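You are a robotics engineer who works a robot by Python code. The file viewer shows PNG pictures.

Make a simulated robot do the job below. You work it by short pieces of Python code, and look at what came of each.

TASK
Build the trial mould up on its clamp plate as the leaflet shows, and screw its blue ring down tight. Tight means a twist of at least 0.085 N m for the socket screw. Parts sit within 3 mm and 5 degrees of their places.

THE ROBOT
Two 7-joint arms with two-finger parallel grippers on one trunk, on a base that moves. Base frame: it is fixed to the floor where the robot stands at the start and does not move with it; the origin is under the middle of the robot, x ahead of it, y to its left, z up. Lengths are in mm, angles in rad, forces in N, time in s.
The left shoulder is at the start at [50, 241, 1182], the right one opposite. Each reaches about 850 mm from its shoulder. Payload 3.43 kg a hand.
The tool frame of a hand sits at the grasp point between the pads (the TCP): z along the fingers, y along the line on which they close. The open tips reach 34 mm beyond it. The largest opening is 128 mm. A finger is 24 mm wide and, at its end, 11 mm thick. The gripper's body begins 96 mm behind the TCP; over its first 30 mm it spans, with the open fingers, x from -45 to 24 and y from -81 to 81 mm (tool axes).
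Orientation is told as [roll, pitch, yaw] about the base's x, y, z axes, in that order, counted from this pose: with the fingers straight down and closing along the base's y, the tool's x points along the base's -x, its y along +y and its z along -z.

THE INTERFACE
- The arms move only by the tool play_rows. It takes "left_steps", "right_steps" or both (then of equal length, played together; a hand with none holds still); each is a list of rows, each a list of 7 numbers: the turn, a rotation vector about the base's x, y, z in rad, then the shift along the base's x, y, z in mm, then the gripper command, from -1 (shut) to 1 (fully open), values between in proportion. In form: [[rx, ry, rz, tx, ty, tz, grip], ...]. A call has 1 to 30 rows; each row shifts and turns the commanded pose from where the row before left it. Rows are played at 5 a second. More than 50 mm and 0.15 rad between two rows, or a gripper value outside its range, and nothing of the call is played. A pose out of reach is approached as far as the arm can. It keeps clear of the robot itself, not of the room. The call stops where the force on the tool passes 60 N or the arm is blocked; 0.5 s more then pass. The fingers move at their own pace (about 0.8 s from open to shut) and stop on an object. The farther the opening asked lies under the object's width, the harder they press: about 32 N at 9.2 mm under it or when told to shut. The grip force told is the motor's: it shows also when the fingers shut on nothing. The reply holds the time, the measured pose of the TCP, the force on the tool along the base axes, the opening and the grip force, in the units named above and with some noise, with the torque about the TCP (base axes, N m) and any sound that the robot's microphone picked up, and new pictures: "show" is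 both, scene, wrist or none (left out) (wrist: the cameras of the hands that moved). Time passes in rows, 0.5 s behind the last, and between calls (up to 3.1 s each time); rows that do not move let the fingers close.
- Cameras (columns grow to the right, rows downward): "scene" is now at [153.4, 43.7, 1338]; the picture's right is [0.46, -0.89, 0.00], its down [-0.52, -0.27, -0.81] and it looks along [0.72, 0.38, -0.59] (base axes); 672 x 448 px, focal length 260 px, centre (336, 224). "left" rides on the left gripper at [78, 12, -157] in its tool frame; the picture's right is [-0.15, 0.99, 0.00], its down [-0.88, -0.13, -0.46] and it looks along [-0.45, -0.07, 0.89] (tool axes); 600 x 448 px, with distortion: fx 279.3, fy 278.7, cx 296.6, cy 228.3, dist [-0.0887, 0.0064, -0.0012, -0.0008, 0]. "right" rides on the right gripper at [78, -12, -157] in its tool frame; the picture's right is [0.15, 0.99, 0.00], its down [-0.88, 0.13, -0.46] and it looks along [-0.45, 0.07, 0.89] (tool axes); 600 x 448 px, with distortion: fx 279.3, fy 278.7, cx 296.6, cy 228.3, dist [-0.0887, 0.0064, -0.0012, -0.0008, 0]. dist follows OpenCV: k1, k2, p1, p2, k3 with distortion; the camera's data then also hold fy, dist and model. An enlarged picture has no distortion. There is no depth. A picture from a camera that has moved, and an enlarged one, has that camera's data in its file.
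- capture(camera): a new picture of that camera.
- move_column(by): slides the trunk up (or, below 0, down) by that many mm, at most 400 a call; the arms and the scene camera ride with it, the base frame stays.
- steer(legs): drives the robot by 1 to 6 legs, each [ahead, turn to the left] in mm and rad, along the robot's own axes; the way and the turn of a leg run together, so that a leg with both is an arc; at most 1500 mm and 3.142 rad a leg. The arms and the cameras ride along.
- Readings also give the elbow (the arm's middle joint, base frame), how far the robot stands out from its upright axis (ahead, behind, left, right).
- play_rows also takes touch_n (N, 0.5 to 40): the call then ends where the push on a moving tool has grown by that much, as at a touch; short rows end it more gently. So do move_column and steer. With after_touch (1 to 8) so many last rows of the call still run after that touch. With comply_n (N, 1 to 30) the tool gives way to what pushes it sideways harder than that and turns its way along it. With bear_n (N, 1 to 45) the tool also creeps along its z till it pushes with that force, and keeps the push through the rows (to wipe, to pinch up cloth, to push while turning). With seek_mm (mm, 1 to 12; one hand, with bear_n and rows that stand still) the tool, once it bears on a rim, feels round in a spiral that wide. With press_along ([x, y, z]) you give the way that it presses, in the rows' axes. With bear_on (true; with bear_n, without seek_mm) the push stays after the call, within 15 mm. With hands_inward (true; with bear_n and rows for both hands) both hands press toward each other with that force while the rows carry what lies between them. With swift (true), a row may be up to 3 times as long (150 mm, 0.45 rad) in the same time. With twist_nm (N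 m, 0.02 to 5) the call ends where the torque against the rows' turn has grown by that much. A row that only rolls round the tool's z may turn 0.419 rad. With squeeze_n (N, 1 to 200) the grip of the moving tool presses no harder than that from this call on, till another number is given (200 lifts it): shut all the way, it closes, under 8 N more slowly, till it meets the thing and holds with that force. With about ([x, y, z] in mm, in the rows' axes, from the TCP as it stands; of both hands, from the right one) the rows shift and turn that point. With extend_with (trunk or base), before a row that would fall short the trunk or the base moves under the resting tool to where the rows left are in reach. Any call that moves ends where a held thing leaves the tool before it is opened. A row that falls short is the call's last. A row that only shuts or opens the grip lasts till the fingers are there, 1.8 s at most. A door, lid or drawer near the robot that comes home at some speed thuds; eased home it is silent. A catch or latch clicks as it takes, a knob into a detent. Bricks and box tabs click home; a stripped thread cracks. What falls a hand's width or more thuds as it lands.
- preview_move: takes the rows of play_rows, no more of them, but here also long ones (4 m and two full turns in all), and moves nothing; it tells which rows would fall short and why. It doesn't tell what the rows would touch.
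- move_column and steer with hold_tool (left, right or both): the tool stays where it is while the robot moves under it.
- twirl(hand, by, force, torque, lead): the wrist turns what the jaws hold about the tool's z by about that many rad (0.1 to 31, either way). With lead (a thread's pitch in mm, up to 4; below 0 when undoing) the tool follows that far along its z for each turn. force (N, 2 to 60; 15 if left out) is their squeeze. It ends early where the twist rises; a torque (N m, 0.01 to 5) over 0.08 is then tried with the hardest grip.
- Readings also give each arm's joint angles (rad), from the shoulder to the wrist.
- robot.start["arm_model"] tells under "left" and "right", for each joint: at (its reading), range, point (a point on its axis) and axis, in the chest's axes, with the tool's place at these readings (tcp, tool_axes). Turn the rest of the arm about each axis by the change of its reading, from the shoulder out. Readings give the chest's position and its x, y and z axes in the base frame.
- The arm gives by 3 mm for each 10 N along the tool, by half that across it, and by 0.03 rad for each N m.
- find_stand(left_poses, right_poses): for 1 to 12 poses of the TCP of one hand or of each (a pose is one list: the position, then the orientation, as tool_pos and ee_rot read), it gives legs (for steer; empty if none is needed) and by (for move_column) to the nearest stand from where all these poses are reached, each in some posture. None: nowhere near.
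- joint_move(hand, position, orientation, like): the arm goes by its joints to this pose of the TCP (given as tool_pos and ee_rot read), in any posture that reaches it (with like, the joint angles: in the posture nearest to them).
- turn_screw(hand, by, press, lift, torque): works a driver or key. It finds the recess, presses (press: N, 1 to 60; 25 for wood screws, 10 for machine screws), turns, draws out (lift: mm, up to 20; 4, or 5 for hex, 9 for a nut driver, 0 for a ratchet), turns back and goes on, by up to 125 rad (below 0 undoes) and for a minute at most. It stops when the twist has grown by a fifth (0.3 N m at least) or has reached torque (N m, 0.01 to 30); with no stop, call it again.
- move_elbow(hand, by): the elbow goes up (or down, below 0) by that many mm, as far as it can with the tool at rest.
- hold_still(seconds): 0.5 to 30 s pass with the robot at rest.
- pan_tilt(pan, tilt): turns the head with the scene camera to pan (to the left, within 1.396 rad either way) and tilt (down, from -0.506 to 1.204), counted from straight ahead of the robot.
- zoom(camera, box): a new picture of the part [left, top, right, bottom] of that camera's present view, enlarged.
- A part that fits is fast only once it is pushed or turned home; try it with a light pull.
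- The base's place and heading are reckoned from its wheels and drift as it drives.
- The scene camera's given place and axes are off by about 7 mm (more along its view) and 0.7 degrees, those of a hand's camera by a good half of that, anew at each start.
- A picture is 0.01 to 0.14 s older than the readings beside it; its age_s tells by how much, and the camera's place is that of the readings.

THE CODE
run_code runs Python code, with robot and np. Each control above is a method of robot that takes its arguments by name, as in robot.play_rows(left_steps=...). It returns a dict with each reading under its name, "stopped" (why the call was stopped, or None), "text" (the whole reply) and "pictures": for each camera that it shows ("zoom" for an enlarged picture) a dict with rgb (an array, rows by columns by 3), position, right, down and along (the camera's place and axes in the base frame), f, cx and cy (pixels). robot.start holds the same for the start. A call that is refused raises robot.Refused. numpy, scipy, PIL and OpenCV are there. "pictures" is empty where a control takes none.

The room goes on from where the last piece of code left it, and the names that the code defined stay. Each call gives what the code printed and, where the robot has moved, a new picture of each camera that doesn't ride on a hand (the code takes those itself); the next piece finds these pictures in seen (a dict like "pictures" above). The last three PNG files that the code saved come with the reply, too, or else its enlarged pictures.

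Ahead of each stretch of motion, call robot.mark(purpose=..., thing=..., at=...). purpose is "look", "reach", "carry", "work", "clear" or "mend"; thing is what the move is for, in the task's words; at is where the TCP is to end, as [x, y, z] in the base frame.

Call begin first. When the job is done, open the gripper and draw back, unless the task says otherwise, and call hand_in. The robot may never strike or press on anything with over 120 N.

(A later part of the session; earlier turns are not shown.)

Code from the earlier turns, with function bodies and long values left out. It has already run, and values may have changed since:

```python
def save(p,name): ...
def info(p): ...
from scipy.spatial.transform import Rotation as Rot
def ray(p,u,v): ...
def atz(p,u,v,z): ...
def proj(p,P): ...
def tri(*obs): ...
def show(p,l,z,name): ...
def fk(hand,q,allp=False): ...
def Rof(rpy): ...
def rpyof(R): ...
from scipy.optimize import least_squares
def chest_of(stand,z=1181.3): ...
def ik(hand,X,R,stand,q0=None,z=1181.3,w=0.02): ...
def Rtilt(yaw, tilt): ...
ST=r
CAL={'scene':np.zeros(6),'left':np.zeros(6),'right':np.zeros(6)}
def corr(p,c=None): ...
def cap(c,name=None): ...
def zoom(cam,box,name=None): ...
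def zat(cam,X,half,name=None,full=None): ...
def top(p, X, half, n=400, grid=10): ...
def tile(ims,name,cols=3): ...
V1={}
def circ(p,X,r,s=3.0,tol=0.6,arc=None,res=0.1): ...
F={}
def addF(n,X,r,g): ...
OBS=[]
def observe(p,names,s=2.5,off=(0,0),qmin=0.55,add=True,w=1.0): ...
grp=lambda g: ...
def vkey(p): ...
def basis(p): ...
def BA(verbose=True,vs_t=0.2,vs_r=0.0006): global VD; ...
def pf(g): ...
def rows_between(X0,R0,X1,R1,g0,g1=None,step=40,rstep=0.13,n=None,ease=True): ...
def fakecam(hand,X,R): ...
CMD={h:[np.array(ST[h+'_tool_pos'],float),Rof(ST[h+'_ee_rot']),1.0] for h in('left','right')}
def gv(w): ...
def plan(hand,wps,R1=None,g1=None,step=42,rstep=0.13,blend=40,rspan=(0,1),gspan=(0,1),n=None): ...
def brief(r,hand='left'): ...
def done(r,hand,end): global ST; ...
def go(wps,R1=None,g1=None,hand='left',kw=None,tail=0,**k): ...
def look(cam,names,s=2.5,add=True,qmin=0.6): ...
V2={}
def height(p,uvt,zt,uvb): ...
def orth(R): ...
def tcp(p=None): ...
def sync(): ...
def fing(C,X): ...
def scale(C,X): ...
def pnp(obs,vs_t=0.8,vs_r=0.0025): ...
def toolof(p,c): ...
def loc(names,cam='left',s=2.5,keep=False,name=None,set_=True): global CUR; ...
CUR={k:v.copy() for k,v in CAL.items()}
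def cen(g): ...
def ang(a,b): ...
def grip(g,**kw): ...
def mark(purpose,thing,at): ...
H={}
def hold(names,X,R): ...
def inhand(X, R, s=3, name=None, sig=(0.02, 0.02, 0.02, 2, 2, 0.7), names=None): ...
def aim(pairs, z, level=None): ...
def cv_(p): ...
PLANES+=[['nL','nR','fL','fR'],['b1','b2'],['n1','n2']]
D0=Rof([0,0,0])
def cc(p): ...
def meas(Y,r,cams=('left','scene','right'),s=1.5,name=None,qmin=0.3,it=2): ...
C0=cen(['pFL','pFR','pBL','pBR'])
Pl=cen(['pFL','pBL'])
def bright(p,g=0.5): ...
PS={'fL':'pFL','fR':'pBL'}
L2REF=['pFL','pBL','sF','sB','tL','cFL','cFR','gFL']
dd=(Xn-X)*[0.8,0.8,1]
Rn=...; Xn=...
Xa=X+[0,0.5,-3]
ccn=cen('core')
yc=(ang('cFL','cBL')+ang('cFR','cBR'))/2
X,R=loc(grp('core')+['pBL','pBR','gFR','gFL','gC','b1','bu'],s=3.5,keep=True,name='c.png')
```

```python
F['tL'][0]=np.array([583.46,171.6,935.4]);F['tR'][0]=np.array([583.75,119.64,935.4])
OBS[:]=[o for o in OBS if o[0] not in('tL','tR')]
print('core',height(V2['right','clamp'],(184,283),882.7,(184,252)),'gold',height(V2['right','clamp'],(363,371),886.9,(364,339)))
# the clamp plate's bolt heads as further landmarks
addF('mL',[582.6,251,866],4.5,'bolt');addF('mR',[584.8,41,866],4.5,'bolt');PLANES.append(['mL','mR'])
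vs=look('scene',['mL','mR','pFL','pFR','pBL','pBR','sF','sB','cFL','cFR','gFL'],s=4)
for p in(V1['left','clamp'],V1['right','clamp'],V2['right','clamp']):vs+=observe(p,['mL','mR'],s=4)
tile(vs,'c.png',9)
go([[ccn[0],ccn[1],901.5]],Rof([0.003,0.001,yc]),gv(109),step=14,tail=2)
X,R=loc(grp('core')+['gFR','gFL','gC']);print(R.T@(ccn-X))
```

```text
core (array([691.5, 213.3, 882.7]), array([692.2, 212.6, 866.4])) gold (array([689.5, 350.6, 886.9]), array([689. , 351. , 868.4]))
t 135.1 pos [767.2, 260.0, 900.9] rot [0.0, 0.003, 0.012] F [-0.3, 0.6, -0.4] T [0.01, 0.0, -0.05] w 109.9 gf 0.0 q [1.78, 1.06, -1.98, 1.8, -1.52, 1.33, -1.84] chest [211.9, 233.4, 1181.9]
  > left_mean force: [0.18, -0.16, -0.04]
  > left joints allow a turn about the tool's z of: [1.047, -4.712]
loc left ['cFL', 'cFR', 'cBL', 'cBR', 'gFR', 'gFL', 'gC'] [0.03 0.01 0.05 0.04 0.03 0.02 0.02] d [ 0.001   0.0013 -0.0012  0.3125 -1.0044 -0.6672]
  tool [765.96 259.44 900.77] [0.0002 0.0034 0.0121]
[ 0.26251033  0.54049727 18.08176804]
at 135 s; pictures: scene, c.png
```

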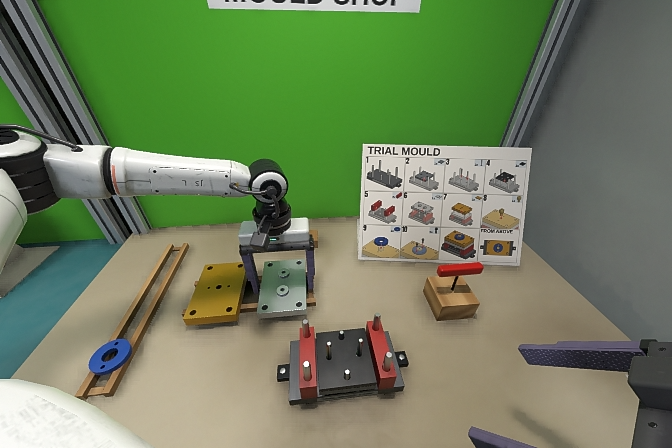

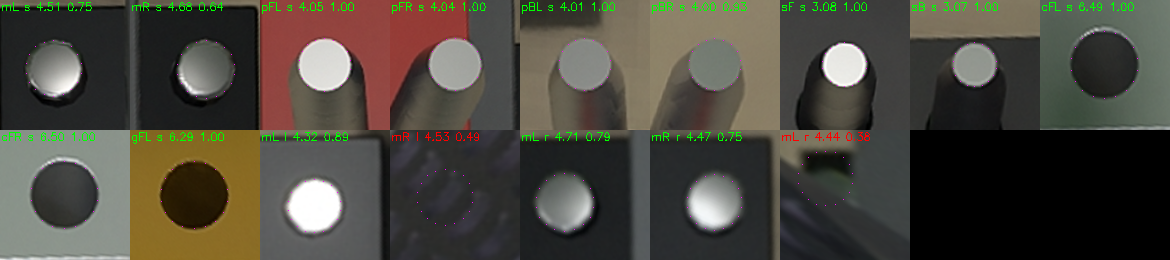

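```python
for n in('mL','mR'):
    ob=[o for o in OBS if o[0]==n];Y,e=tri(*[(cv_(o[1]),*o[2]) for o in ob]);F[n][0]=Y;print(n,Y.round(1),np.round(e,2))
OBS[:]=[o for o in OBS if o[0] not in('mL','mR')]
grip(-1)
X,R=loc(grp('core')+['gFR','gFL','gC']);hold(grp('core'),X,R)
for n in grp('core'):F[n][2]='gone'
PC={'cFL':'pFR','cFR':'pBR','cBL':'pFL','cBR':'pBL'}
Xn,Rn=aim(PC,982)
mark('carry','core plate',[C0[0],C0[1],944])
go([X+[0,0,45]],step=15,n=4,tail=2)
X,R=loc(['gFR','gFL','gC','gL']);o=inhand(X,R);cap('left','a.png')
```

```text
mL [582.5 252.8 864.7] [0.23 0.07 0.19]
mR [584.2  39.1 865.7] [0. 0.]
t 136.0 pos [767.3, 260.3, 900.9] rot [0.0, 0.003, 0.012] F [0.6, -0.4, 0.7] T [0.0, -0.01, -0.04] w 100.0 gf 32.1 q [1.78, 1.06, -1.98, 1.8, -1.52, 1.33, -1.84] chest [212.0, 233.5, 1181.9]
  > left_mean force: [-0.32, 0.45, 0.04]
  > left joints allow a turn about the tool's z of: [1.047, -4.712]
loc left ['cFL', 'cFR', 'cBL', 'cBR', 'gFR', 'gFL', 'gC'] [0.06 0.02 0.06 0.01 0.11 0.02 0.07] d [-0.      0.0011 -0.0011  0.6144 -1.3038 -0.6363]
  tool [766.03 259.91 900.7 ] [0.0004 0.0022 0.012 ]
aim d [-182.26 -113.69   99.31] turn [0.     0.0001 1.5712]
t 137.3 pos [767.0, 260.0, 946.7] rot [0.0, 0.005, 0.012] F [-0.2, 0.2, -7.7] T [-0.03, -0.02, 0.05] w 100.1 gf 32.0 q [1.86, 1.08, -1.92, 1.81, -1.46, 1.44, -1.84] chest [212.3, 232.3, 1180.8]
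  > left_mean force: [0.48, -0.12, -6.79]
  > left joints allow a turn about the tool's z of: [1.047, -4.887]
loc left ['gFR', 'gFL', 'gC', 'gL'] [0.04 0.04 0.03 0.02] d [ 0.0022  0.0014 -0.0009  0.6686 -1.2521 -0.7485]
  tool [765.89 260.06 946.72] [0.0021 0.0044 0.0124]
inhand ['h_cFL', 'h_cFR', 'h_cBL', 'h_cBR'] shift [ 0.0019 -0.0008 -0.0001 -0.0019 -0.046  -0.0723] res 0.05
   {'cFL': [703.13, 294.42, 928.85], 'cFR': [703.9, 224.46, 928.6], 'cBL': [827.02, 295.77, 928.69], 'cBR': [827.73, 225.8, 928.44]}
at 137 s; pictures: scene, a.png
```

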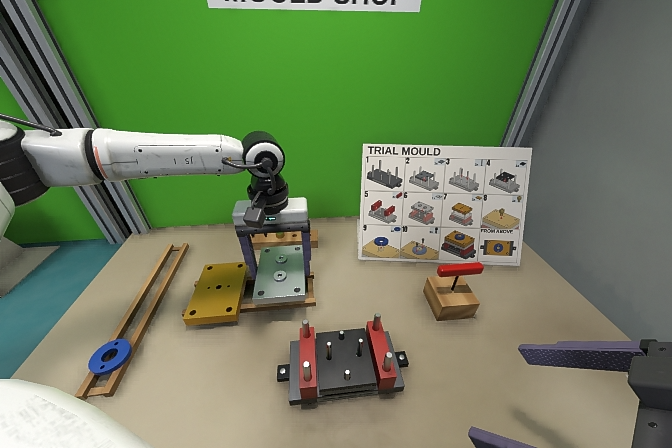

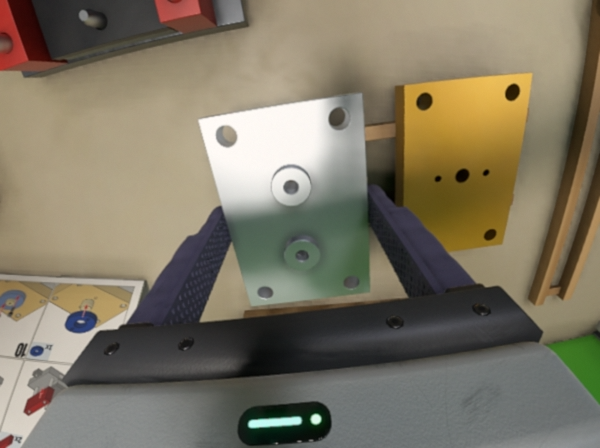

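```python
def loc2(lm,refs,names=None,name=None,sig=(0.01,0.01,0.01,1,1,0.5)):
    X,R=loc([],set_=False);inhand(X,R,names=names,sig=sig)
    n0=len(OBS);vs=look('left',lm,s=4);ob=OBS[n0:];del OBS[n0:]
    p=cap('left');rays=[]
    for cam,rf in refs.items():
        loc(rf,cam,s=3);old=CAL[cam];CAL[cam]=CUR[cam]
        try:
            for n in H:F['h_'+n][0]=X+R@H[n]
            vs+=look(cam,['h_'+n for n in (names or H)],s=4,qmin=0.65);o2=OBS[n0:];del OBS[n0:]
            rays+=[(o[0][2:],cam,*ray(corr(o[1]),*o[2])) for o in o2]
        finally:CAL[cam]=old
    def res(v,raw=False):
        c=CAL['left']+v;X,R=toolof(p,c);e=[]
        for o in ob:
            O,d=ray(corr(o[1],c),*o[2]);w=F[o[0]][0]-O;e.append((w-d*(w@d))*(0.3 if o[0][0]=='m' else 1))
        for n,cam,O,d in rays:
            w=X+R@H[n]-O;e.append(w-d*(w@d))
        if raw:return np.linalg.norm(np.reshape(e,(-1,3)),axis=1)
        return np.r_[np.ravel(e)/0.12,v[:3]/0.002,v[3:]/1.0]
    v=least_squares(res,np.zeros(6),x_scale=[.002]*3+[1]*3,loss='soft_l1',f_scale=2).x
    CUR['left']=CAL['left']+v;X,R=toolof(p,CUR['left']);CMD['left'][0]=X;CMD['left'][1]=R
    print('loc2',[o[0] for o in ob],[(r[0],r[1][0]) for r in rays],res(v,True).round(2),v.round(4));print('  tool',X.round(2),rpyof(R).round(4),{n:(X+R@H[n]).round(2).tolist() for n in H})
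    if name:tile(vs,name,9)
    return X,R
Xn,Rn=aim(PC,978)
go([[X[0],X[1],1015],[Xn[0],Xn[1],1015],Xn],Rn,blend=[45,12],rspan=(0.0,0.92),rstep=0.145,tail=4)
RF2={'scene':['pFL','pFR','sF','gFL','gFR','gBL','rC'],'right':['pFR','pBR','sF','gFR','gFL']}
X,R=loc2(['gFL','gFR','gC','gBR','mR'],RF2,name='c.png');Xn,Rn=aim(PC,969)
cap('left','a.png');a=zat('right',[583,146,950],80);b=zat('scene',[583,146,950],80);tile([a['rgb'],b['rgb']],'b.png')
```

```text
aim d [-182.2  -113.82   49.36] turn [-0.0017 -0.0038  1.5709]
t 141.0 pos [584.9, 145.8, 994.7] rot [-0.003, 0.005, 1.58] F [-0.1, -0.7, -6.5] T [-0.02, -0.03, 0.01] w 100.1 gf 32.0 q [2.05, 0.66, -1.92, 2.13, -1.28, 1.35, 0.39] chest [212.1, 232.2, 1181.2]
  > left_mean force: [-0.06, -0.12, -7.21]
  > left joints allow a turn about the tool's z of: [3.316, -2.967]
loc left [] [] d [0. 0. 0. 0. 0. 0.]
  tool [584.71 146.43 995.01] [-0.0032  0.0042  1.5785]
inhand ['h_cFL', 'h_cFR', 'h_cBL', 'h_cBR'] shift [ 0.0009 -0.003   0.0003 -0.0066  0.0566 -0.123 ] res 0.09
   {'cFL': [550.16, 83.89, 976.66], 'cFR': [620.12, 84.35, 976.99], 'cBL': [549.35, 207.78, 976.62], 'cBR': [619.32, 208.18, 976.97]}
loc scene ['gFL', 'gFR', 'gBL', 'rC'] [0.02 0.02 0.03 0.04] d [ 0.      0.0002  0.0003 -0.0531  0.1418  0.1281]
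loc right ['pFR', 'pBR', 'sF'] [0.05 0.05 0.03] d [-0.      0.001   0.0003  0.4635  0.2168 -0.525 ]
loc2 ['mR'] [('cFL', 's'), ('cFR', 's'), ('cBL', 's'), ('cBR', 's'), ('cFL', 'r')] [0.12 0.12 0.17 0.08 0.08 0.22] [ 0.001   0.0014 -0.0002  0.282   0.2627 -0.5619]
  tool [584.15 146.32 995.54] [-0.0019  0.0051  1.5793] {'cFL': [549.63, 83.73, 977.29], 'cFR': [619.59, 84.25, 977.53], 'cBL': [548.72, 207.62, 977.15], 'cBR': [618.7, 208.08, 977.4]}
aim d [-0.39 -0.12 -8.34] turn [0.0011 0.0035 0.0037]
at 141 s; pictures: scene, c.png, a.png, b.png
```

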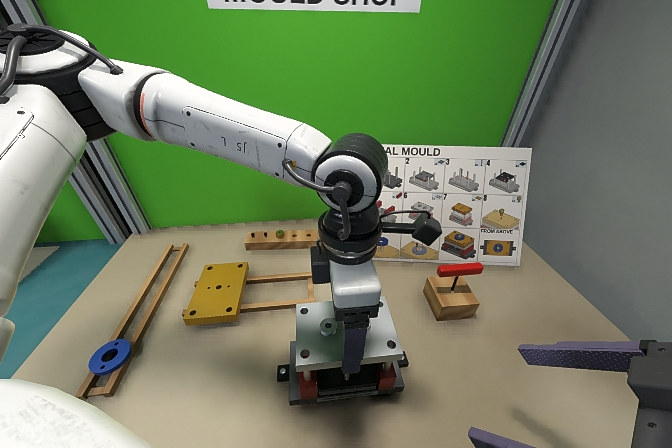

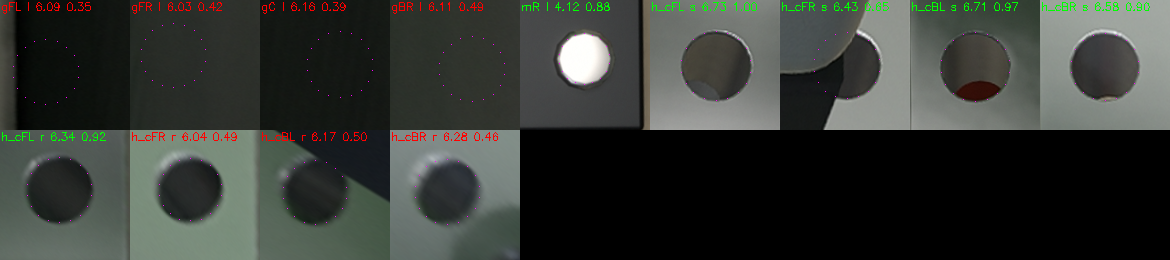

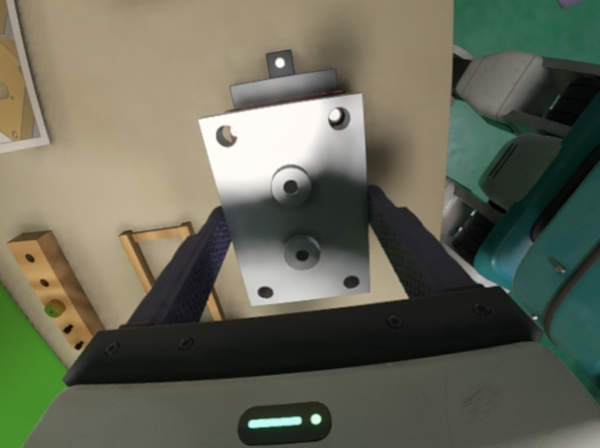

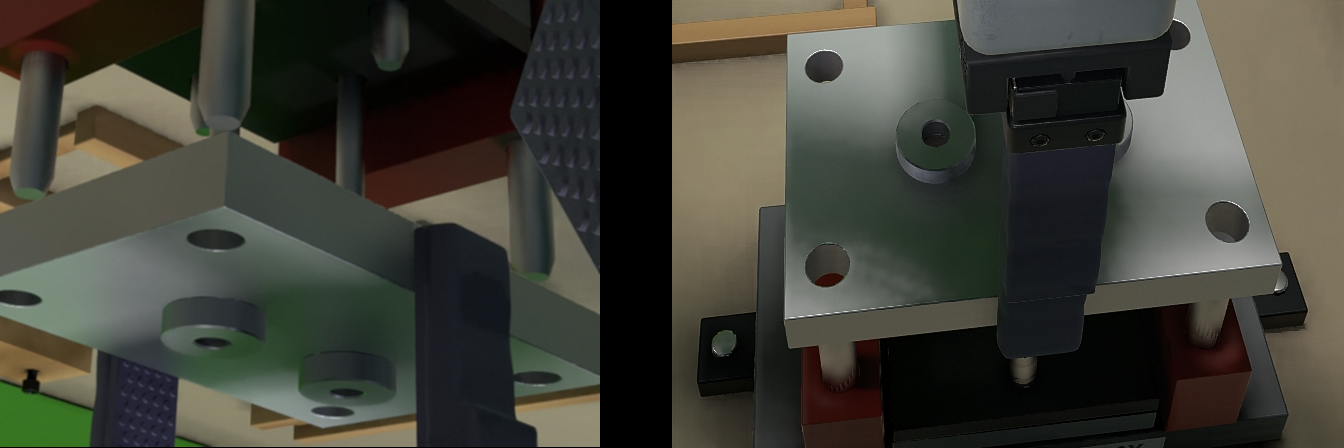

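```python
Xa=X+(Xn-X)*[0.8,0.8,1];Rm=Rot.from_rotvec([0.0005,0.002,0.003]).as_matrix()@R
go([Xa,Xa+[0,0,-45.5]],Rm,rspan=(0,0.15),blend=0.5,step=3.5,kw=dict(touch_n=9),tail=2)
RF2={'scene':['pFL','pFR','pBL','gFL','gFR','gBL','rC'],'right':['pFR','pBR','pBL','sF','gFR','gFL']}
X,R=loc2(['pFR','pBR','pFL','pBL','mR'],RF2,name='c.png');Xn,Rn=aim(PC,926)
a=zat('right',[583,146,925],80);b=zat('scene',[583,146,925],80);tile([a['rgb'],b['rgb']],'b.png')
```

```text
t 145.2 pos [584.8, 146.0, 946.2] rot [-0.001, 0.005, 1.582] F [-0.1, 1.2, -5.3] T [-0.09, 0.08, -0.04] w 100.1 gf 32.0 q [1.94, 0.65, -1.98, 2.14, -1.41, 1.26, 0.43] chest [212.0, 232.2, 1181.2]
  > left joints allow a turn about the tool's z of: [3.316, -2.793]
  > stopped in row 18 (left hand): the force on the tool changed by as much as was asked; the commanded pose now lies on the row's line, as far along as the tool got
loc left [] [] d [0. 0. 0. 0. 0. 0.]
  tool [584.61 146.22 946.1 ] [-0.0003  0.0039  1.5817]
inhand ['h_cFL', 'h_cFR', 'h_cBL', 'h_cBR'] shift [ 0.0011 -0.0005  0.     -0.087   0.0672  0.2271] res 0.09
   {'cFL': [550.13, 83.63, 927.97], 'cFR': [620.08, 84.32, 928.14], 'cBL': [548.92, 207.52, 928.11], 'cBR': [618.89, 208.14, 928.29]}
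loc scene ['pFL', 'pFR', 'pBL', 'gFL', 'gFR', 'gBL', 'rC'] [0.07 0.06 0.04 0.03 0.07 0.03 0.06] d [ 0.      0.0004 -0.0002 -0.2183  0.0024 -0.0079]
loc right ['pFR', 'pBR'] [0.07 0.06] d [-0.0004  0.0005  0.0007  0.578   0.1418 -0.4526]
loc2 ['pFR', 'pBR', 'pFL', 'pBL', 'mR'] [('cFL', 's'), ('cBR', 's'), ('cFL', 'r'), ('cFR', 'r')] [0.1  0.05 0.   0.05 0.15 0.02 0.17 0.07 0.12] [ 0.0011  0.0017  0.0018  0.3312 -0.2912  0.1147]
  tool [583.93 145.93 945.78] [0.0021 0.0046 1.5809] {'cFL': [549.35, 83.36, 927.78], 'cFR': [619.31, 83.98, 927.78], 'cBL': [548.25, 207.25, 927.83], 'cBR': [618.23, 207.81, 927.84]}
aim d [-0.08  0.23 -1.81] turn [-0.0004 -0.      0.0021]
at 145 s; pictures: scene, c.png, b.png
```

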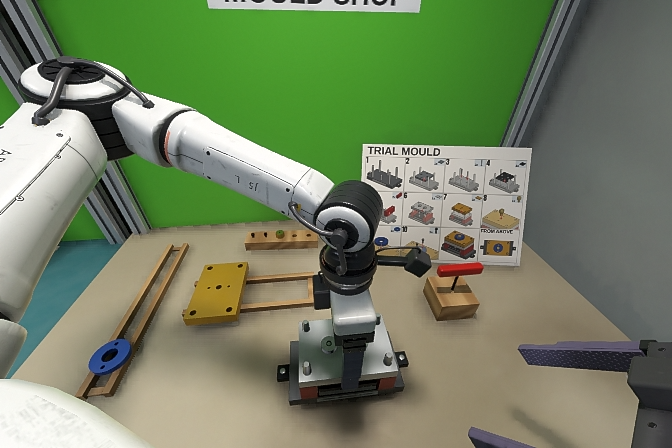

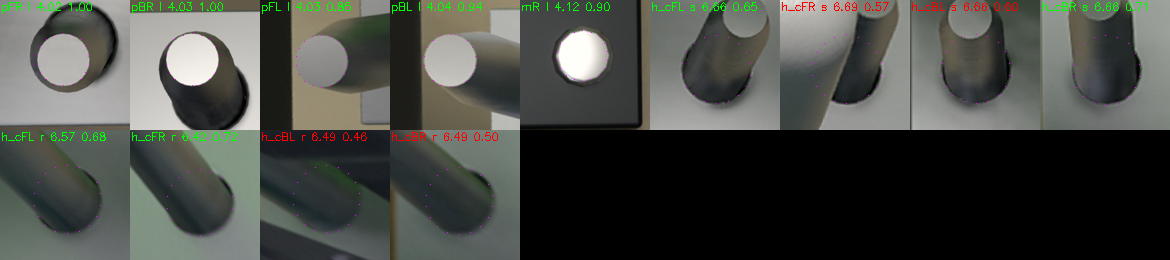

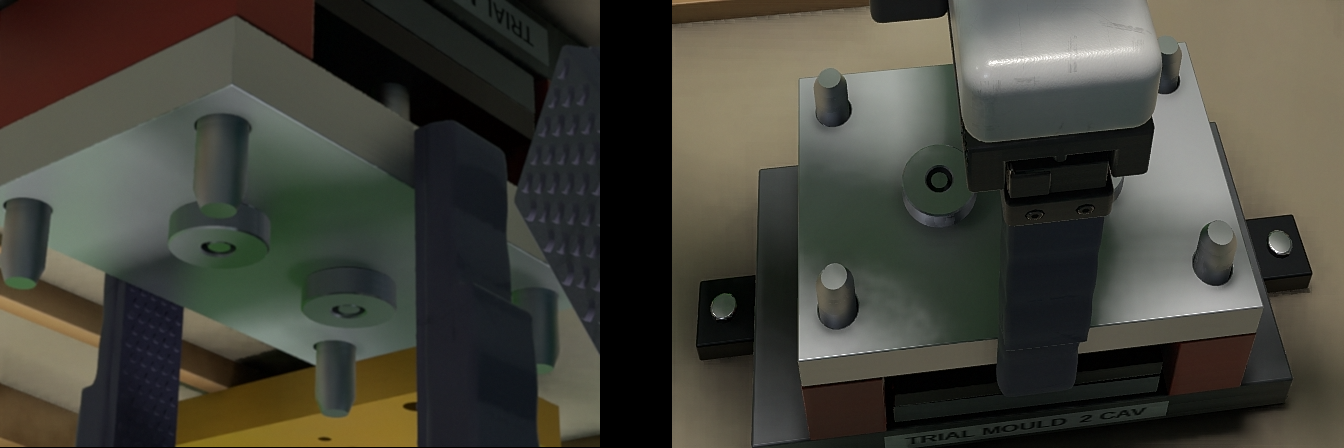

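```python
GH=['gFL','gFR','gBL','gBR'];cg=cen(GH);yg=(ang('gFL','gBL')+ang('gFR','gBR'))/2;print(cg,yg)
mark('clear','core plate',[X[0],X[1],1000])
grip(gv(113))
go([X+[0,0,52]],step=30,n=2)
mark('reach','gold cavity plate',[cg[0],cg[1],902])
go([[X[0],X[1],1018],[cg[0],cg[1],1010],[cg[0],cg[1],932]],Rof([0,0,yg]),blend=[18,55],rspan=(0.04,0.88),rstep=0.145,tail=3)
X,R=loc(grp('gold')+['rC','rB'],s=3.5);print(R.T@(cg-X))
dd=np.r_[cg[:2],902.3]-X
go([X+dd*[0.7,0.7,1]],Rof([0,0,yg]),gv(109),step=14,tail=2)
X,R=loc(grp('gold')+['rC','rB']);print(R.T@(cg-X));cap('left','a.png')
a=zat('right',[583,146,915],80);b=zat('scene',[583,146,915],80);tile([a['rgb'],b['rgb']],'b.png')
```

```text
[764.21190814 399.95656936 886.86581132] 0.010556027076806872
t 145.9 pos [584.8, 145.9, 946.3] rot [-0.003, 0.005, 1.582] F [-0.6, 0.0, -0.3] T [0.01, 0.0, 0.02] w 112.9 gf 0.0 q [1.94, 0.65, -1.98, 2.14, -1.41, 1.26, 0.43] chest [212.1, 232.1, 1181.8]
  > left_mean force: [-0.42, 0.07, -1.19]
  > left joints allow a turn about the tool's z of: [3.316, -2.793]
t 146.7 pos [584.7, 146.9, 999.4] rot [-0.001, -0.002, 1.582] F [0.2, 0.0, 0.5] T [0.0, 0.0, 0.02] w 112.9 gf 0.1 q [2.03, 0.67, -1.89, 2.13, -1.27, 1.37, 0.39] chest [212.0, 231.9, 1181.7]
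  > left joints allow a turn about the tool's z of: [3.316, -2.967]
t 150.4 pos [764.1, 400.7, 931.5] rot [-0.002, -0.004, 0.013] F [-0.1, 0.1, -0.4] T [-0.02, 0.0, 0.0] w 112.9 gf 0.1 q [1.89, 1.51, -1.95, 1.94, -1.57, 1.51, -2.12] chest [211.1, 232.4, 1180.6]
  > left_mean force: [-0.08, -0.13, -0.47]
  > left joints allow a turn about the tool's z of: [0.873, -5.061]
loc left ['gFL', 'gFR', 'gBL', 'gBR', 'gC', 'gL', 'gR', 'rB'] [0.01 0.05 0.03 0.01 0.04 0.04 0.03 0.03] d [ 0.0005  0.0004  0.0005 -0.1394 -0.0117 -1.2568]
  tool [764.11 399.83 931.75] [-0.0008 -0.0029  0.013 ]
[ 0.02750244  0.1585211  44.88245274]
t 151.5 pos [763.9, 398.7, 902.4] rot [-0.002, -0.004, 0.013] F [0.8, -0.8, 0.7] T [-0.03, 0.01, -0.01] w 109.9 gf 0.1 q [1.83, 1.5, -1.98, 1.93, -1.61, 1.42, -2.12] chest [211.0, 232.4, 1180.7]
  > left_mean force: [0.15, 0.19, -0.28]
  > left joints allow a turn about the tool's z of: [0.873, -5.061]
loc left ['gFL', 'gFR', 'gBL', 'gBR', 'gC', 'gL', 'gR', 'rB'] [0.02 0.02 0.02 0.04 0.03 0.01 0.07 0.03] d [-0.0009  0.0018 -0.0003  0.3536  0.3135 -1.6585]
  tool [764.02 399.44 902.47] [-0.0001 -0.0032  0.0131]
[-0.14544109  0.52001533 15.60826117]
at 152 s; pictures: scene, a.png, b.png
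```

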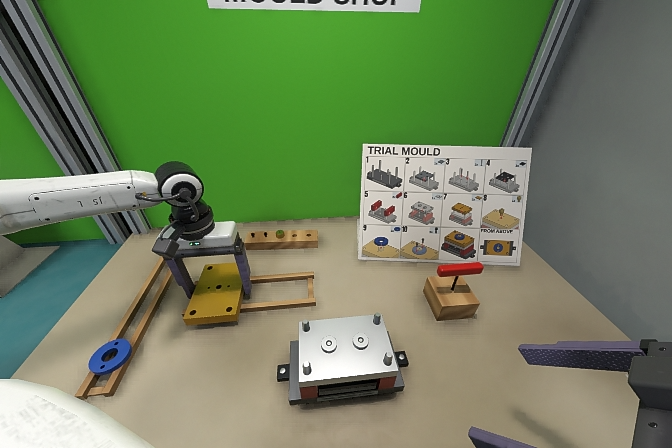

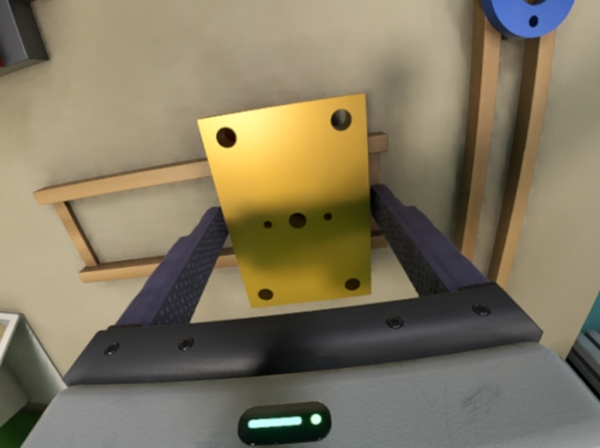

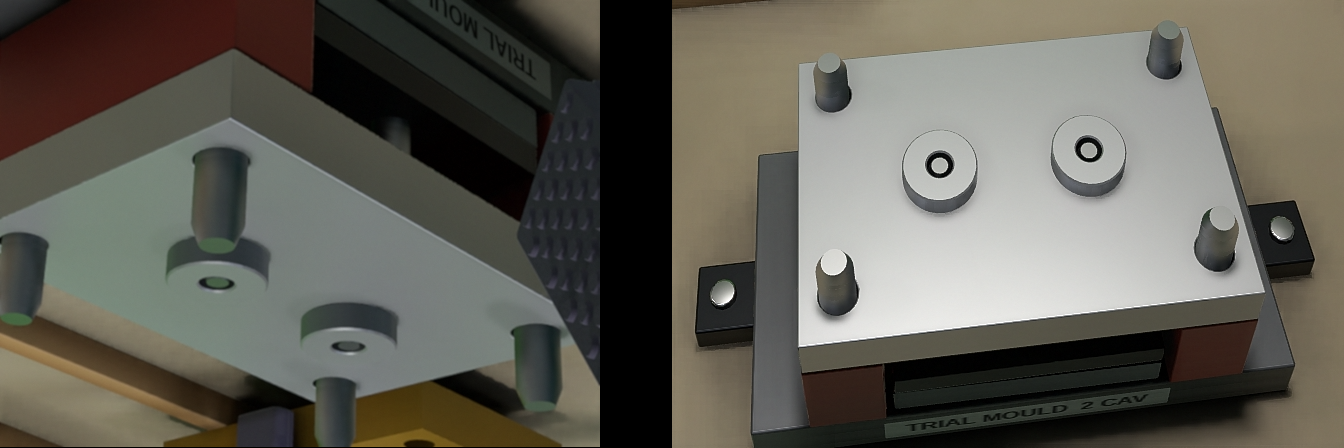

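```python
grip(-1)
X,R=loc(grp('gold')+['rB']);hold(grp('gold'),X,R)
for n in grp('gold'):F[n][2]='gone'
PG={'gFL':'pFR','gFR':'pBR','gBL':'pFL','gBR':'pBL'}
Xn,Rn=aim(PG,984)
if ST['left_grip_width']>97:
    mark('carry','gold cavity plate',[C0[0],C0[1],964])
    go([[X[0],X[1],1018],[Xn[0],Xn[1],1018],Xn],Rn,blend=[70,12],rspan=(0.1,0.94),rstep=0.145,tail=4)
    RF2={'scene':['pFL','pFR','rC','rF','rB','b1','bu'],'right':['pFR','pBR','pBL']}
    X,R=loc2(['mR','b1','b2','bu'],RF2,name='c.png');Xn,Rn=aim(PG,974)
cap('left','a.png');a=zat('right',[583,146,950],80);b=zat('scene',[583,146,950],80);tile([a['rgb'],b['rgb']],'b.png')
```

```text
t 152.7 pos [763.8, 399.1, 902.3] rot [-0.002, -0.004, 0.013] F [0.2, 0.7, -0.6] T [0.0, 0.01, -0.01] w 100.2 gf 32.3 q [1.83, 1.5, -1.98, 1.93, -1.61, 1.42, -2.12] chest [211.1, 232.5, 1180.6]
  > left_mean force: [-0.14, 0.25, 0.2]
  > left joints allow a turn about the tool's z of: [0.873, -5.061]
loc left ['gFL', 'gFR', 'gBL', 'gBR', 'gC', 'gL', 'gR', 'rB'] [0.01 0.04 0.03 0.03 0.01 0.01 0.01 0.01] d [-0.0013  0.0014 -0.0005  0.5333  0.2668 -1.6269]
  tool [763.99 399.95 902.36] [-0.0006 -0.0036  0.0133]
aim d [-180.27 -254.35   97.13] turn [0.     0.0002 1.5712]
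t 156.9 pos [584.0, 146.0, 999.7] rot [-0.004, -0.003, 1.583] F [-0.3, -0.2, -8.8] T [0.01, -0.01, 0.02] w 100.2 gf 31.9 q [2.02, 0.66, -1.88, 2.13, -1.28, 1.38, 0.4] chest [212.4, 233.4, 1181.9]
  > left_mean force: [-0.17, -0.16, -8.76]
  > left joints allow a turn about the tool's z of: [3.316, -2.967]
loc left [] [] d [0. 0. 0. 0. 0. 0.]
  tool [584.68 146.52 998.29] [-0.0035 -0.0019  1.5806]
inhand ['h_gFL', 'h_gFR', 'h_gBL', 'h_gBR', 'h_gC', 'h_gL', 'h_gR'] shift [ 0.0007 -0.0013 -0.0002 -0.0112  0.0341 -0.1004] res 0.05
   {'gFL': [550.14, 84.54, 982.6], 'gFR': [620.11, 84.99, 982.9], 'gBL': [549.28, 208.5, 982.48], 'gBR': [619.26, 208.96, 982.79], 'gC': [584.7, 146.76, 982.69], 'gL': [563.71, 146.61, 982.6], 'gR': [605.7, 146.86, 982.78]}
loc scene ['rC', 'rF', 'rB', 'b1', 'bu'] [0.02 0.01 0.03 0.09 0.07] d [ 0.      0.0004 -0.0001  0.0971 -0.0556 -0.2682]
loc right ['pFR', 'pBR'] [0.04 0.04] d [-0.0003  0.0007  0.0006  0.4761  0.1446 -0.2905]
loc2 ['mR', 'b1', 'b2', 'bu'] [('gFL', 's'), ('gBL', 's'), ('gBR', 's'), ('gFL', 'r'), ('gC', 'r'), ('gL', 'r'), ('gR', 'r')] [0.18 0.07 0.03 0.05 0.04 0.02 0.11 0.13 0.06 0.05 0.07] [ 0.001   0.001  -0.0008  1.2324 -0.186  -1.8623]
  tool [583.11 145.55 999.78] [-0.0028 -0.001   1.5818] {'gFL': [548.64, 83.52, 984.16], 'gFR': [618.61, 84.05, 984.41], 'gBL': [547.64, 207.48, 983.94], 'gBR': [617.62, 208.01, 984.2], 'gC': [583.12, 145.78, 984.17], 'gL': [562.13, 145.6, 984.09], 'gR': [604.12, 145.9, 984.25]}
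aim d [  0.64   0.03 -10.18] turn [0.0017 0.0037 0.0029]
at 157 s; pictures: scene, c.png, a.png, b.png
```

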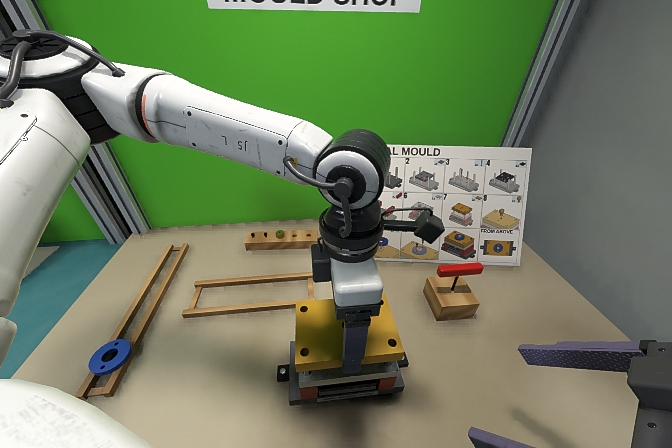

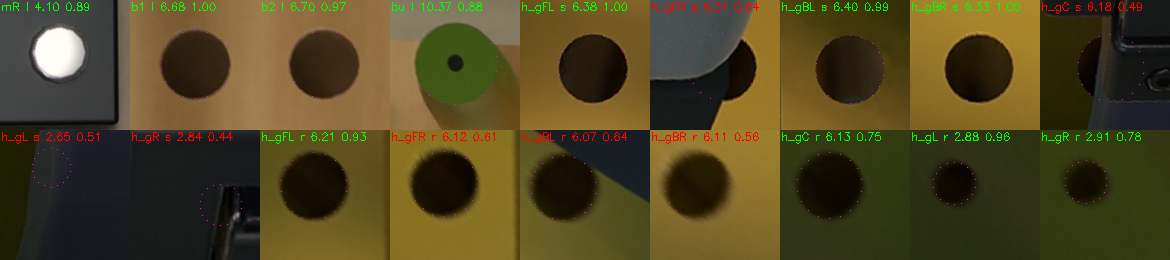

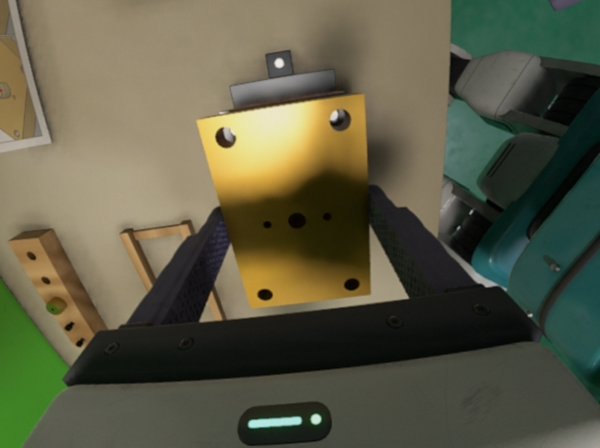

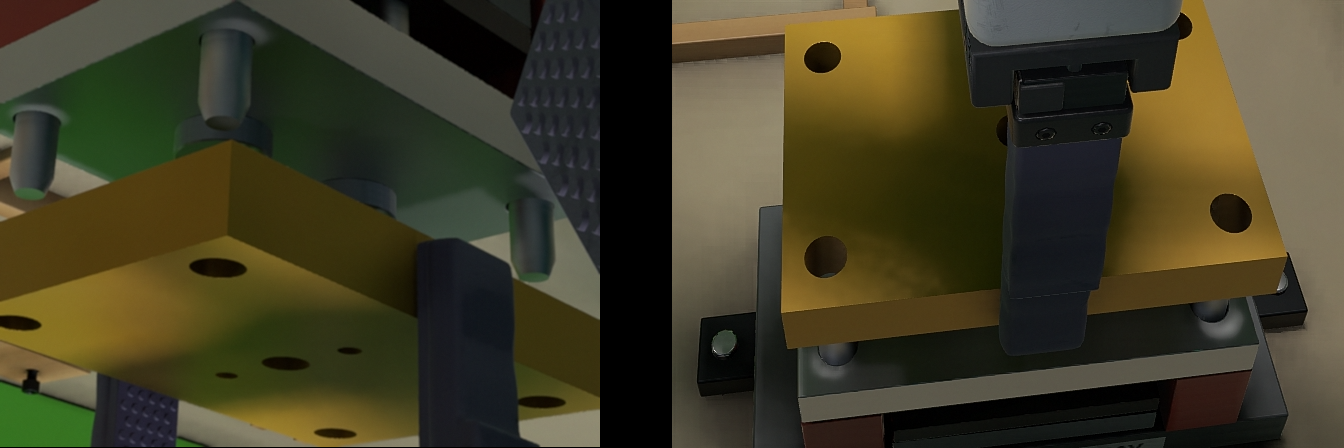

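```python
Xa=X+(Xn-X)*[0.8,0.8,1];Rm=Rot.from_rotvec([0.001,0.002,0.002]).as_matrix()@R
go([Xa,Xa+[0,0,-27.5]],Rm,rspan=(0,0.2),blend=0.5,step=3.5,kw=dict(touch_n=11),tail=2)
X,R=loc2(['pFR','pBR','pFL','pBL','b1','b2','bu'],RF2,name='c.png');Xn,Rn=aim(PG,949)
a=zat('right',[583,146,935],80);b=zat('scene',[583,146,935],80);tile([a['rgb'],b['rgb']],'b.png')
```

```text
t 160.1 pos [585.6, 145.2, 965.9] rot [-0.001, -0.002, 1.585] F [-0.8, -0.6, 1.1] T [-0.22, -0.33, -0.12] w 100.2 gf 32.0 q [1.96, 0.66, -1.93, 2.14, -1.36, 1.31, 0.42] chest [211.1, 233.8, 1181.4]
  > left_mean force: [-0.03, -2.05, -0.43]
  > left joints allow a turn about the tool's z of: [3.316, -2.793]
loc left [] [] d [0. 0. 0. 0. 0. 0.]
  tool [584.47 147.07 964.8 ] [ 0.0013 -0.0002  1.5828]
inhand ['h_gFL', 'h_gFR', 'h_gBL', 'h_gBR', 'h_gC', 'h_gL', 'h_gR'] shift [ 0.0025  0.0005  0.0004  0.     -0.0253  0.0125] res 0.05
   {'gFL': [550.02, 84.96, 949.25], 'gFR': [619.99, 85.58, 949.18], 'gBL': [548.84, 208.91, 949.24], 'gBR': [618.82, 209.55, 949.18], 'gC': [584.41, 147.26, 949.21], 'gL': [563.42, 147.06, 949.23], 'gR': [605.41, 147.42, 949.19]}
loc scene ['pFL', 'pFR', 'rC', 'rF', 'rB', 'b1', 'bu'] [0.04 0.09 0.02 0.03 0.04 0.14 0.05] d [ 0.0001  0.0008 -0.0003 -0.3741 -0.087  -0.2355]
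loc right ['pFR', 'pBR'] [0.04 0.03] d [-0.0007  0.0006  0.0006  0.4087  0.2778 -0.2345]
loc2 ['pFR', 'pBR', 'pFL', 'pBL', 'b1', 'b2', 'bu'] [('gFL', 's'), ('gFR', 's'), ('gBL', 's'), ('gBR', 's'), ('gFL', 'r'), ('gFR', 'r'), ('gBR', 'r'), ('gC', 'r'), ('gL', 'r'), ('gR', 'r')] [0.03 0.08 0.01 0.04 0.07 0.07 0.07 0.07 0.12 0.05 0.04 0.15 0.12 0.24 0.03 0.   0.09] [-0.0003 -0.0015 -0.0009  1.2584 -0.8375 -1.1139]
  tool [583.33 146.01 965.44] [-0.0005 -0.0003  1.5829] {'gFL': [548.91, 83.89, 949.82], 'gFR': [618.88, 84.53, 949.88], 'gBL': [547.72, 207.84, 949.82], 'gBR': [617.7, 208.49, 949.88], 'gC': [583.3, 146.2, 949.85], 'gL': [562.31, 145.99, 949.82], 'gR': [604.3, 146.36, 949.86]}
aim d [ 0.42 -0.37 -0.85] turn [-0.      0.0009  0.0014]
at 160 s; pictures: scene, c.png, b.png
```

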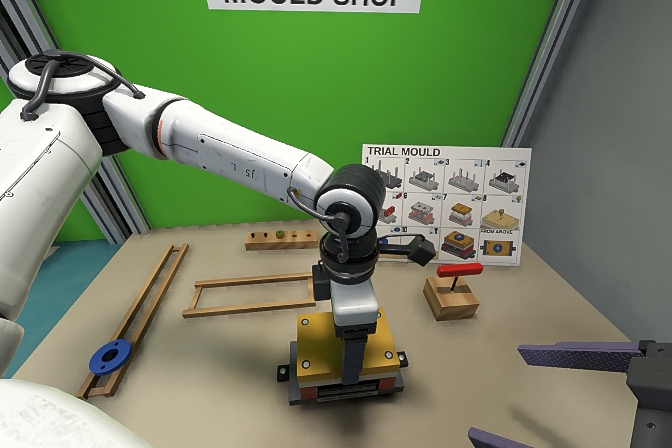

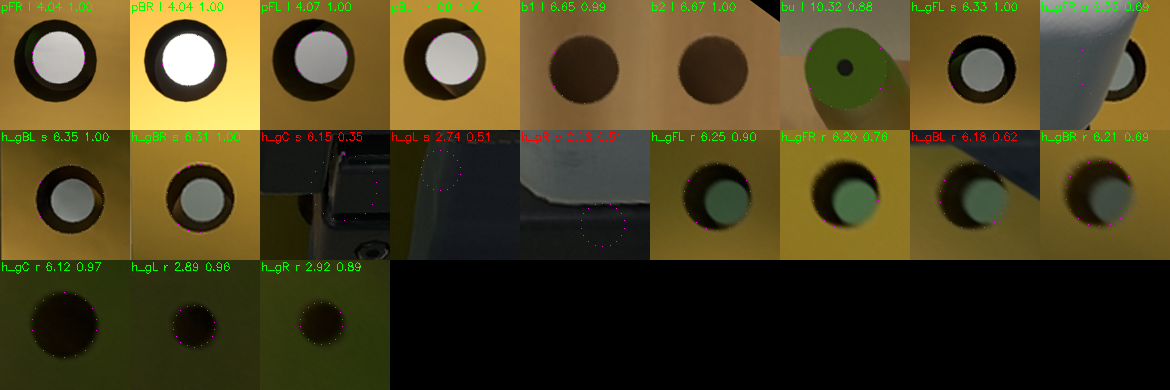

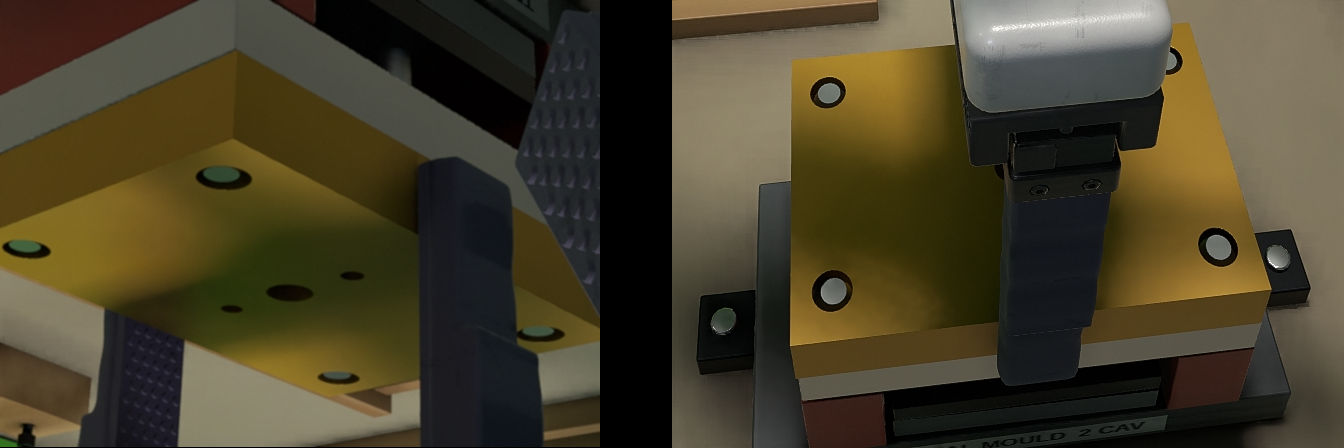

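```python
GT={'aFR':'gFL','aBR':'gFR','aFL':'gBL','aBL':'gBR','aC':'gC','aF':'gL','aB':'gR'}
for n,m in GT.items():addF(n,X+R@H[m],{'aC':6.17,'aF':2.95,'aB':2.95}.get(n,6.32),'top')
PLANES.append(grp('top'))
P=F['bu'][0]
mark('clear','gold cavity plate',[X[0],X[1],1005])
grip(gv(112))
go([X+[0,0,38]],step=20,n=2)
mark('reach','sprue bush',[P[0],P[1],914.5])
go([[X[0],X[1],1022],[P[0],P[1],1010],[P[0],P[1],940]],D0,gv(33),blend=[15,50],rspan=(0.03,0.88),gspan=(0.2,0.8),rstep=0.145,tail=3)
X,R=loc(['b1','b2','bu'],s=3.5);print(R.T@(P-X))
dd=np.r_[P[:2],914.7]-X
go([X+dd*[0.7,0.7,1]],D0,step=12,tail=2)
X,R=loc(['b1','b2','bu']);print(R.T@(P-X));cap('left','a.png')
vs=look('scene',grp('top')+['pFL','pFR','pBL','pBR','rC','rF','rB'])+look('right',grp('top')+['pFR','pBR'],s=3);tile(vs,'c.png',9)
```

```text
t 161.3 pos [585.7, 145.1, 966.0] rot [-0.004, 0.001, 1.583] F [-0.4, -0.1, 0.0] T [0.01, -0.01, 0.0] w 111.9 gf 0.1 q [1.96, 0.66, -1.93, 2.14, -1.37, 1.31, 0.42] chest [211.1, 234.1, 1181.3]
  > left_mean force: [0.14, -0.47, -2.19]
  > left joints allow a turn about the tool's z of: [3.316, -2.793]
t 162.2 pos [583.9, 147.5, 1000.1] rot [-0.004, 0.002, 1.583] F [0.0, 0.3, 0.5] T [0.03, 0.04, 0.0] w 111.9 gf 0.1 q [2.02, 0.67, -1.87, 2.13, -1.28, 1.38, 0.4] chest [211.1, 234.1, 1181.3]
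  > left joints allow a turn about the tool's z of: [3.316, -2.967]
t 165.9 pos [945.9, 279.8, 936.8] rot [-0.005, 0.001, 0.005] F [-1.2, 0.7, -0.2] T [-0.01, 0.01, 0.02] w 33.2 gf 0.1 q [1.66, 0.76, -1.83, 0.83, -1.39, 1.47, -2.5] chest [211.1, 234.1, 1181.4]
  > left_mean force: [-0.08, 0.15, -0.01]
  > left joints allow a turn about the tool's z of: [0.524, -5.585]
loc left ['b1', 'b2', 'bu'] [0.07 0.01 0.06] d [ 0.0009 -0.0005 -0.0014 -0.2072 -0.6808 -0.1718]
  tool [945.35 279.7  935.84] [-0.0044 -0.0006  0.0051]
[ 0.39385291 -0.19138575 43.90997857]
t 167.0 pos [945.3, 279.6, 914.8] rot [0.005, 0.001, -0.003] F [0.2, 0.0, -1.0] T [0.03, 0.0, -0.02] w 33.2 gf 0.0 q [1.62, 0.75, -1.83, 0.82, -1.4, 1.44, -2.51] chest [211.1, 234.0, 1181.4]
  > left_mean force: [0.09, -0.04, -0.05]
  > left joints allow a turn about the tool's z of: [0.349, -5.585]
loc left ['b1', 'b2', 'bu'] [0.06 0.02 0.07] d [ 0.     -0.0009 -0.0026 -0.29   -0.4058 -0.358 ]
  tool [945.14 279.06 914.75] [ 0.0041 -0.0009 -0.0037]
[ 0.18182588  0.16187133 22.82613508]
at 167 s; pictures: scene, a.png, c.png
```

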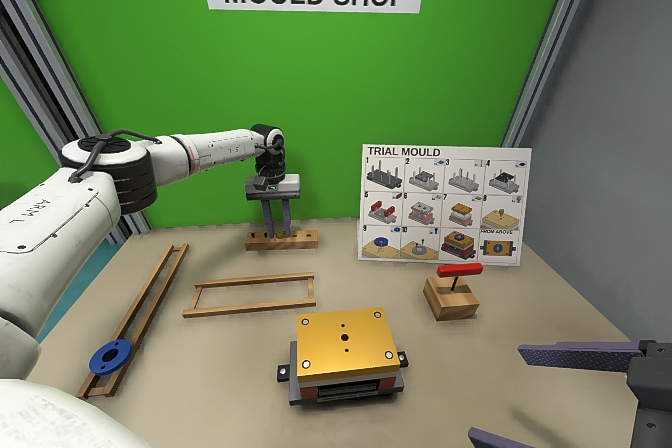

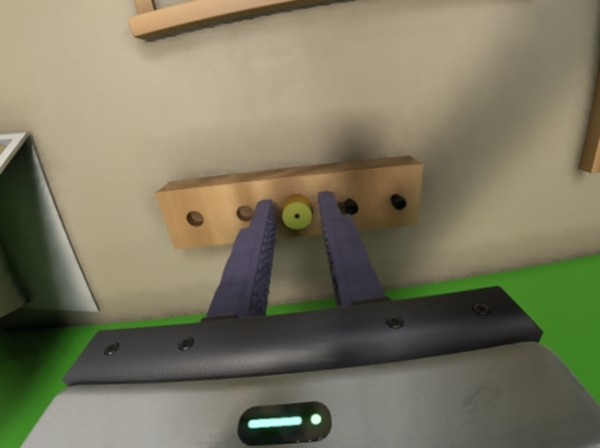

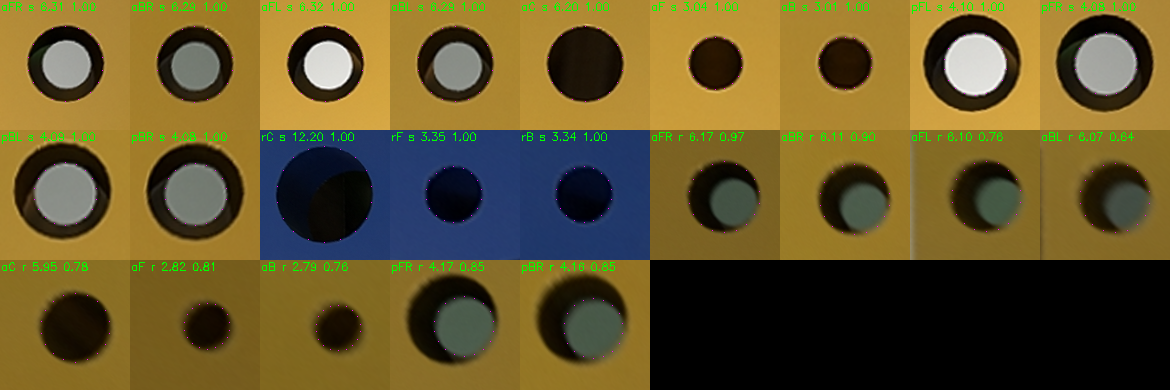

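```python
sd=BA(vs_t=0.8,vs_r=0.002,verbose=False);pf('top');pf('clamp');pf('ring');pf('bush')
grip(-1,squeeze_n=25)
X,R=loc(['b1','b2','bu']);hold(['bu'],X,R);F['bu'][2]='gone';print(H)
P=F['aC'][0]
if ST['left_grip_width']>19:
    mark('carry','sprue bush',[P[0],P[1],987])
    go([X+[0,0,28]],step=10,n=3)
    go([[X[0],X[1],1040],[P[0],P[1],1040],[P[0],P[1],1017]],Rof([0.002,0,0]),blend=[65,18],tail=4)
    TREF=['pFL','pFR','pBL','pBR','aFL','aFR','aBL','aBR','aF']
    X,R=loc(TREF,s=3.5,keep=True);o=inhand(X,R,sig=(.001,.001,.001,1,1,.1))
    cap('left','a.png');a=zat('right',P+[0,0,20],25);b=zat('scene',P+[0,0,20],25);tile([a['rgb'],b['rgb']],'b.png')
```

```text
aFR [549.39  83.84 949.36]; aBR [619.37  84.55 949.35]; aFL [548.16 207.82 949.35]; aBL [618.15 208.57 949.37]; aC [583.79 146.22 949.36]; aF [562.8  146.01 949.38]; aB [604.84 146.41 949.37]; 
pFL [548.3  207.46 948.57]; pFR [549.67  83.49 948.61]; pBL [618.31 208.21 948.56]; pBR [619.72  84.24 948.55]; sF [549.91 145.49 907.75]; sB [617.87 146.24 907.78]; 
rC [635.81 557.84 874.54]; rF [614.81 557.49 874.54]; rB [656.8  558.18 874.54]; 
bu [945.3  279.46 891.68]; 
t 168.1 pos [945.3, 279.7, 914.8] rot [0.005, 0.001, -0.003] F [-1.1, 0.0, -0.2] T [-0.01, 0.03, 0.02] w 22.8 gf 25.5 q [1.62, 0.75, -1.83, 0.82, -1.4, 1.44, -2.51] chest [211.1, 234.1, 1181.4]
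  > left_mean force: [0.07, 0.01, -0.35]
  > left joints allow a turn about the tool's z of: [0.349, -5.585]
loc left ['b1', 'b2', 'bu'] [0.01 0.03 0.04] d [ 0.     -0.0004 -0.0024 -0.2817 -0.2864  0.0163]
  tool [945.46 279.3  914.49] [ 0.0045 -0.0012 -0.0035]
{'bu': array([ 0.1862887 ,  0.054416  , 22.81464604])}
t 169.1 pos [946.2, 278.5, 944.2] rot [0.005, 0.001, -0.003] F [-0.2, 0.7, -0.7] T [0.01, 0.01, 0.01] w 22.7 gf 25.2 q [1.67, 0.75, -1.82, 0.83, -1.4, 1.49, -2.5] chest [211.1, 234.0, 1181.4]
  > left joints allow a turn about the tool's z of: [0.524, -5.585]
t 172.8 pos [582.3, 147.2, 1018.5] rot [0.001, 0.001, -0.002] F [-0.5, -0.4, -0.9] T [0.02, 0.0, 0.0] w 22.7 gf 24.7 q [1.98, 0.69, -1.77, 2.12, -1.27, 1.47, -1.18] chest [211.1, 234.0, 1181.3]
  > left_mean force: [0.25, -0.24, -0.75]
  > left joints allow a turn about the tool's z of: [1.745, -4.538]
loc left ['pFL', 'pFR', 'pBL', 'pBR', 'aFL', 'aFR', 'aBL', 'aBR', 'aF'] [0.02 0.04 0.02 0.02 0.04 0.01 0.04 0.04 0.01] d [ 0.0012  0.0015  0.0007  0.2341 -0.9627 -0.7176]
  tool [ 582.62  146.98 1016.78] [ 0.0014  0.0027 -0.0018]
inhand ['h_bu'] shift [ 0.      0.      0.      0.0058 -0.0053  0.    ] res 0.0
   {'bu': [582.38, 147.06, 993.96]}
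at 173 s; pictures: scene, a.png, b.png
```

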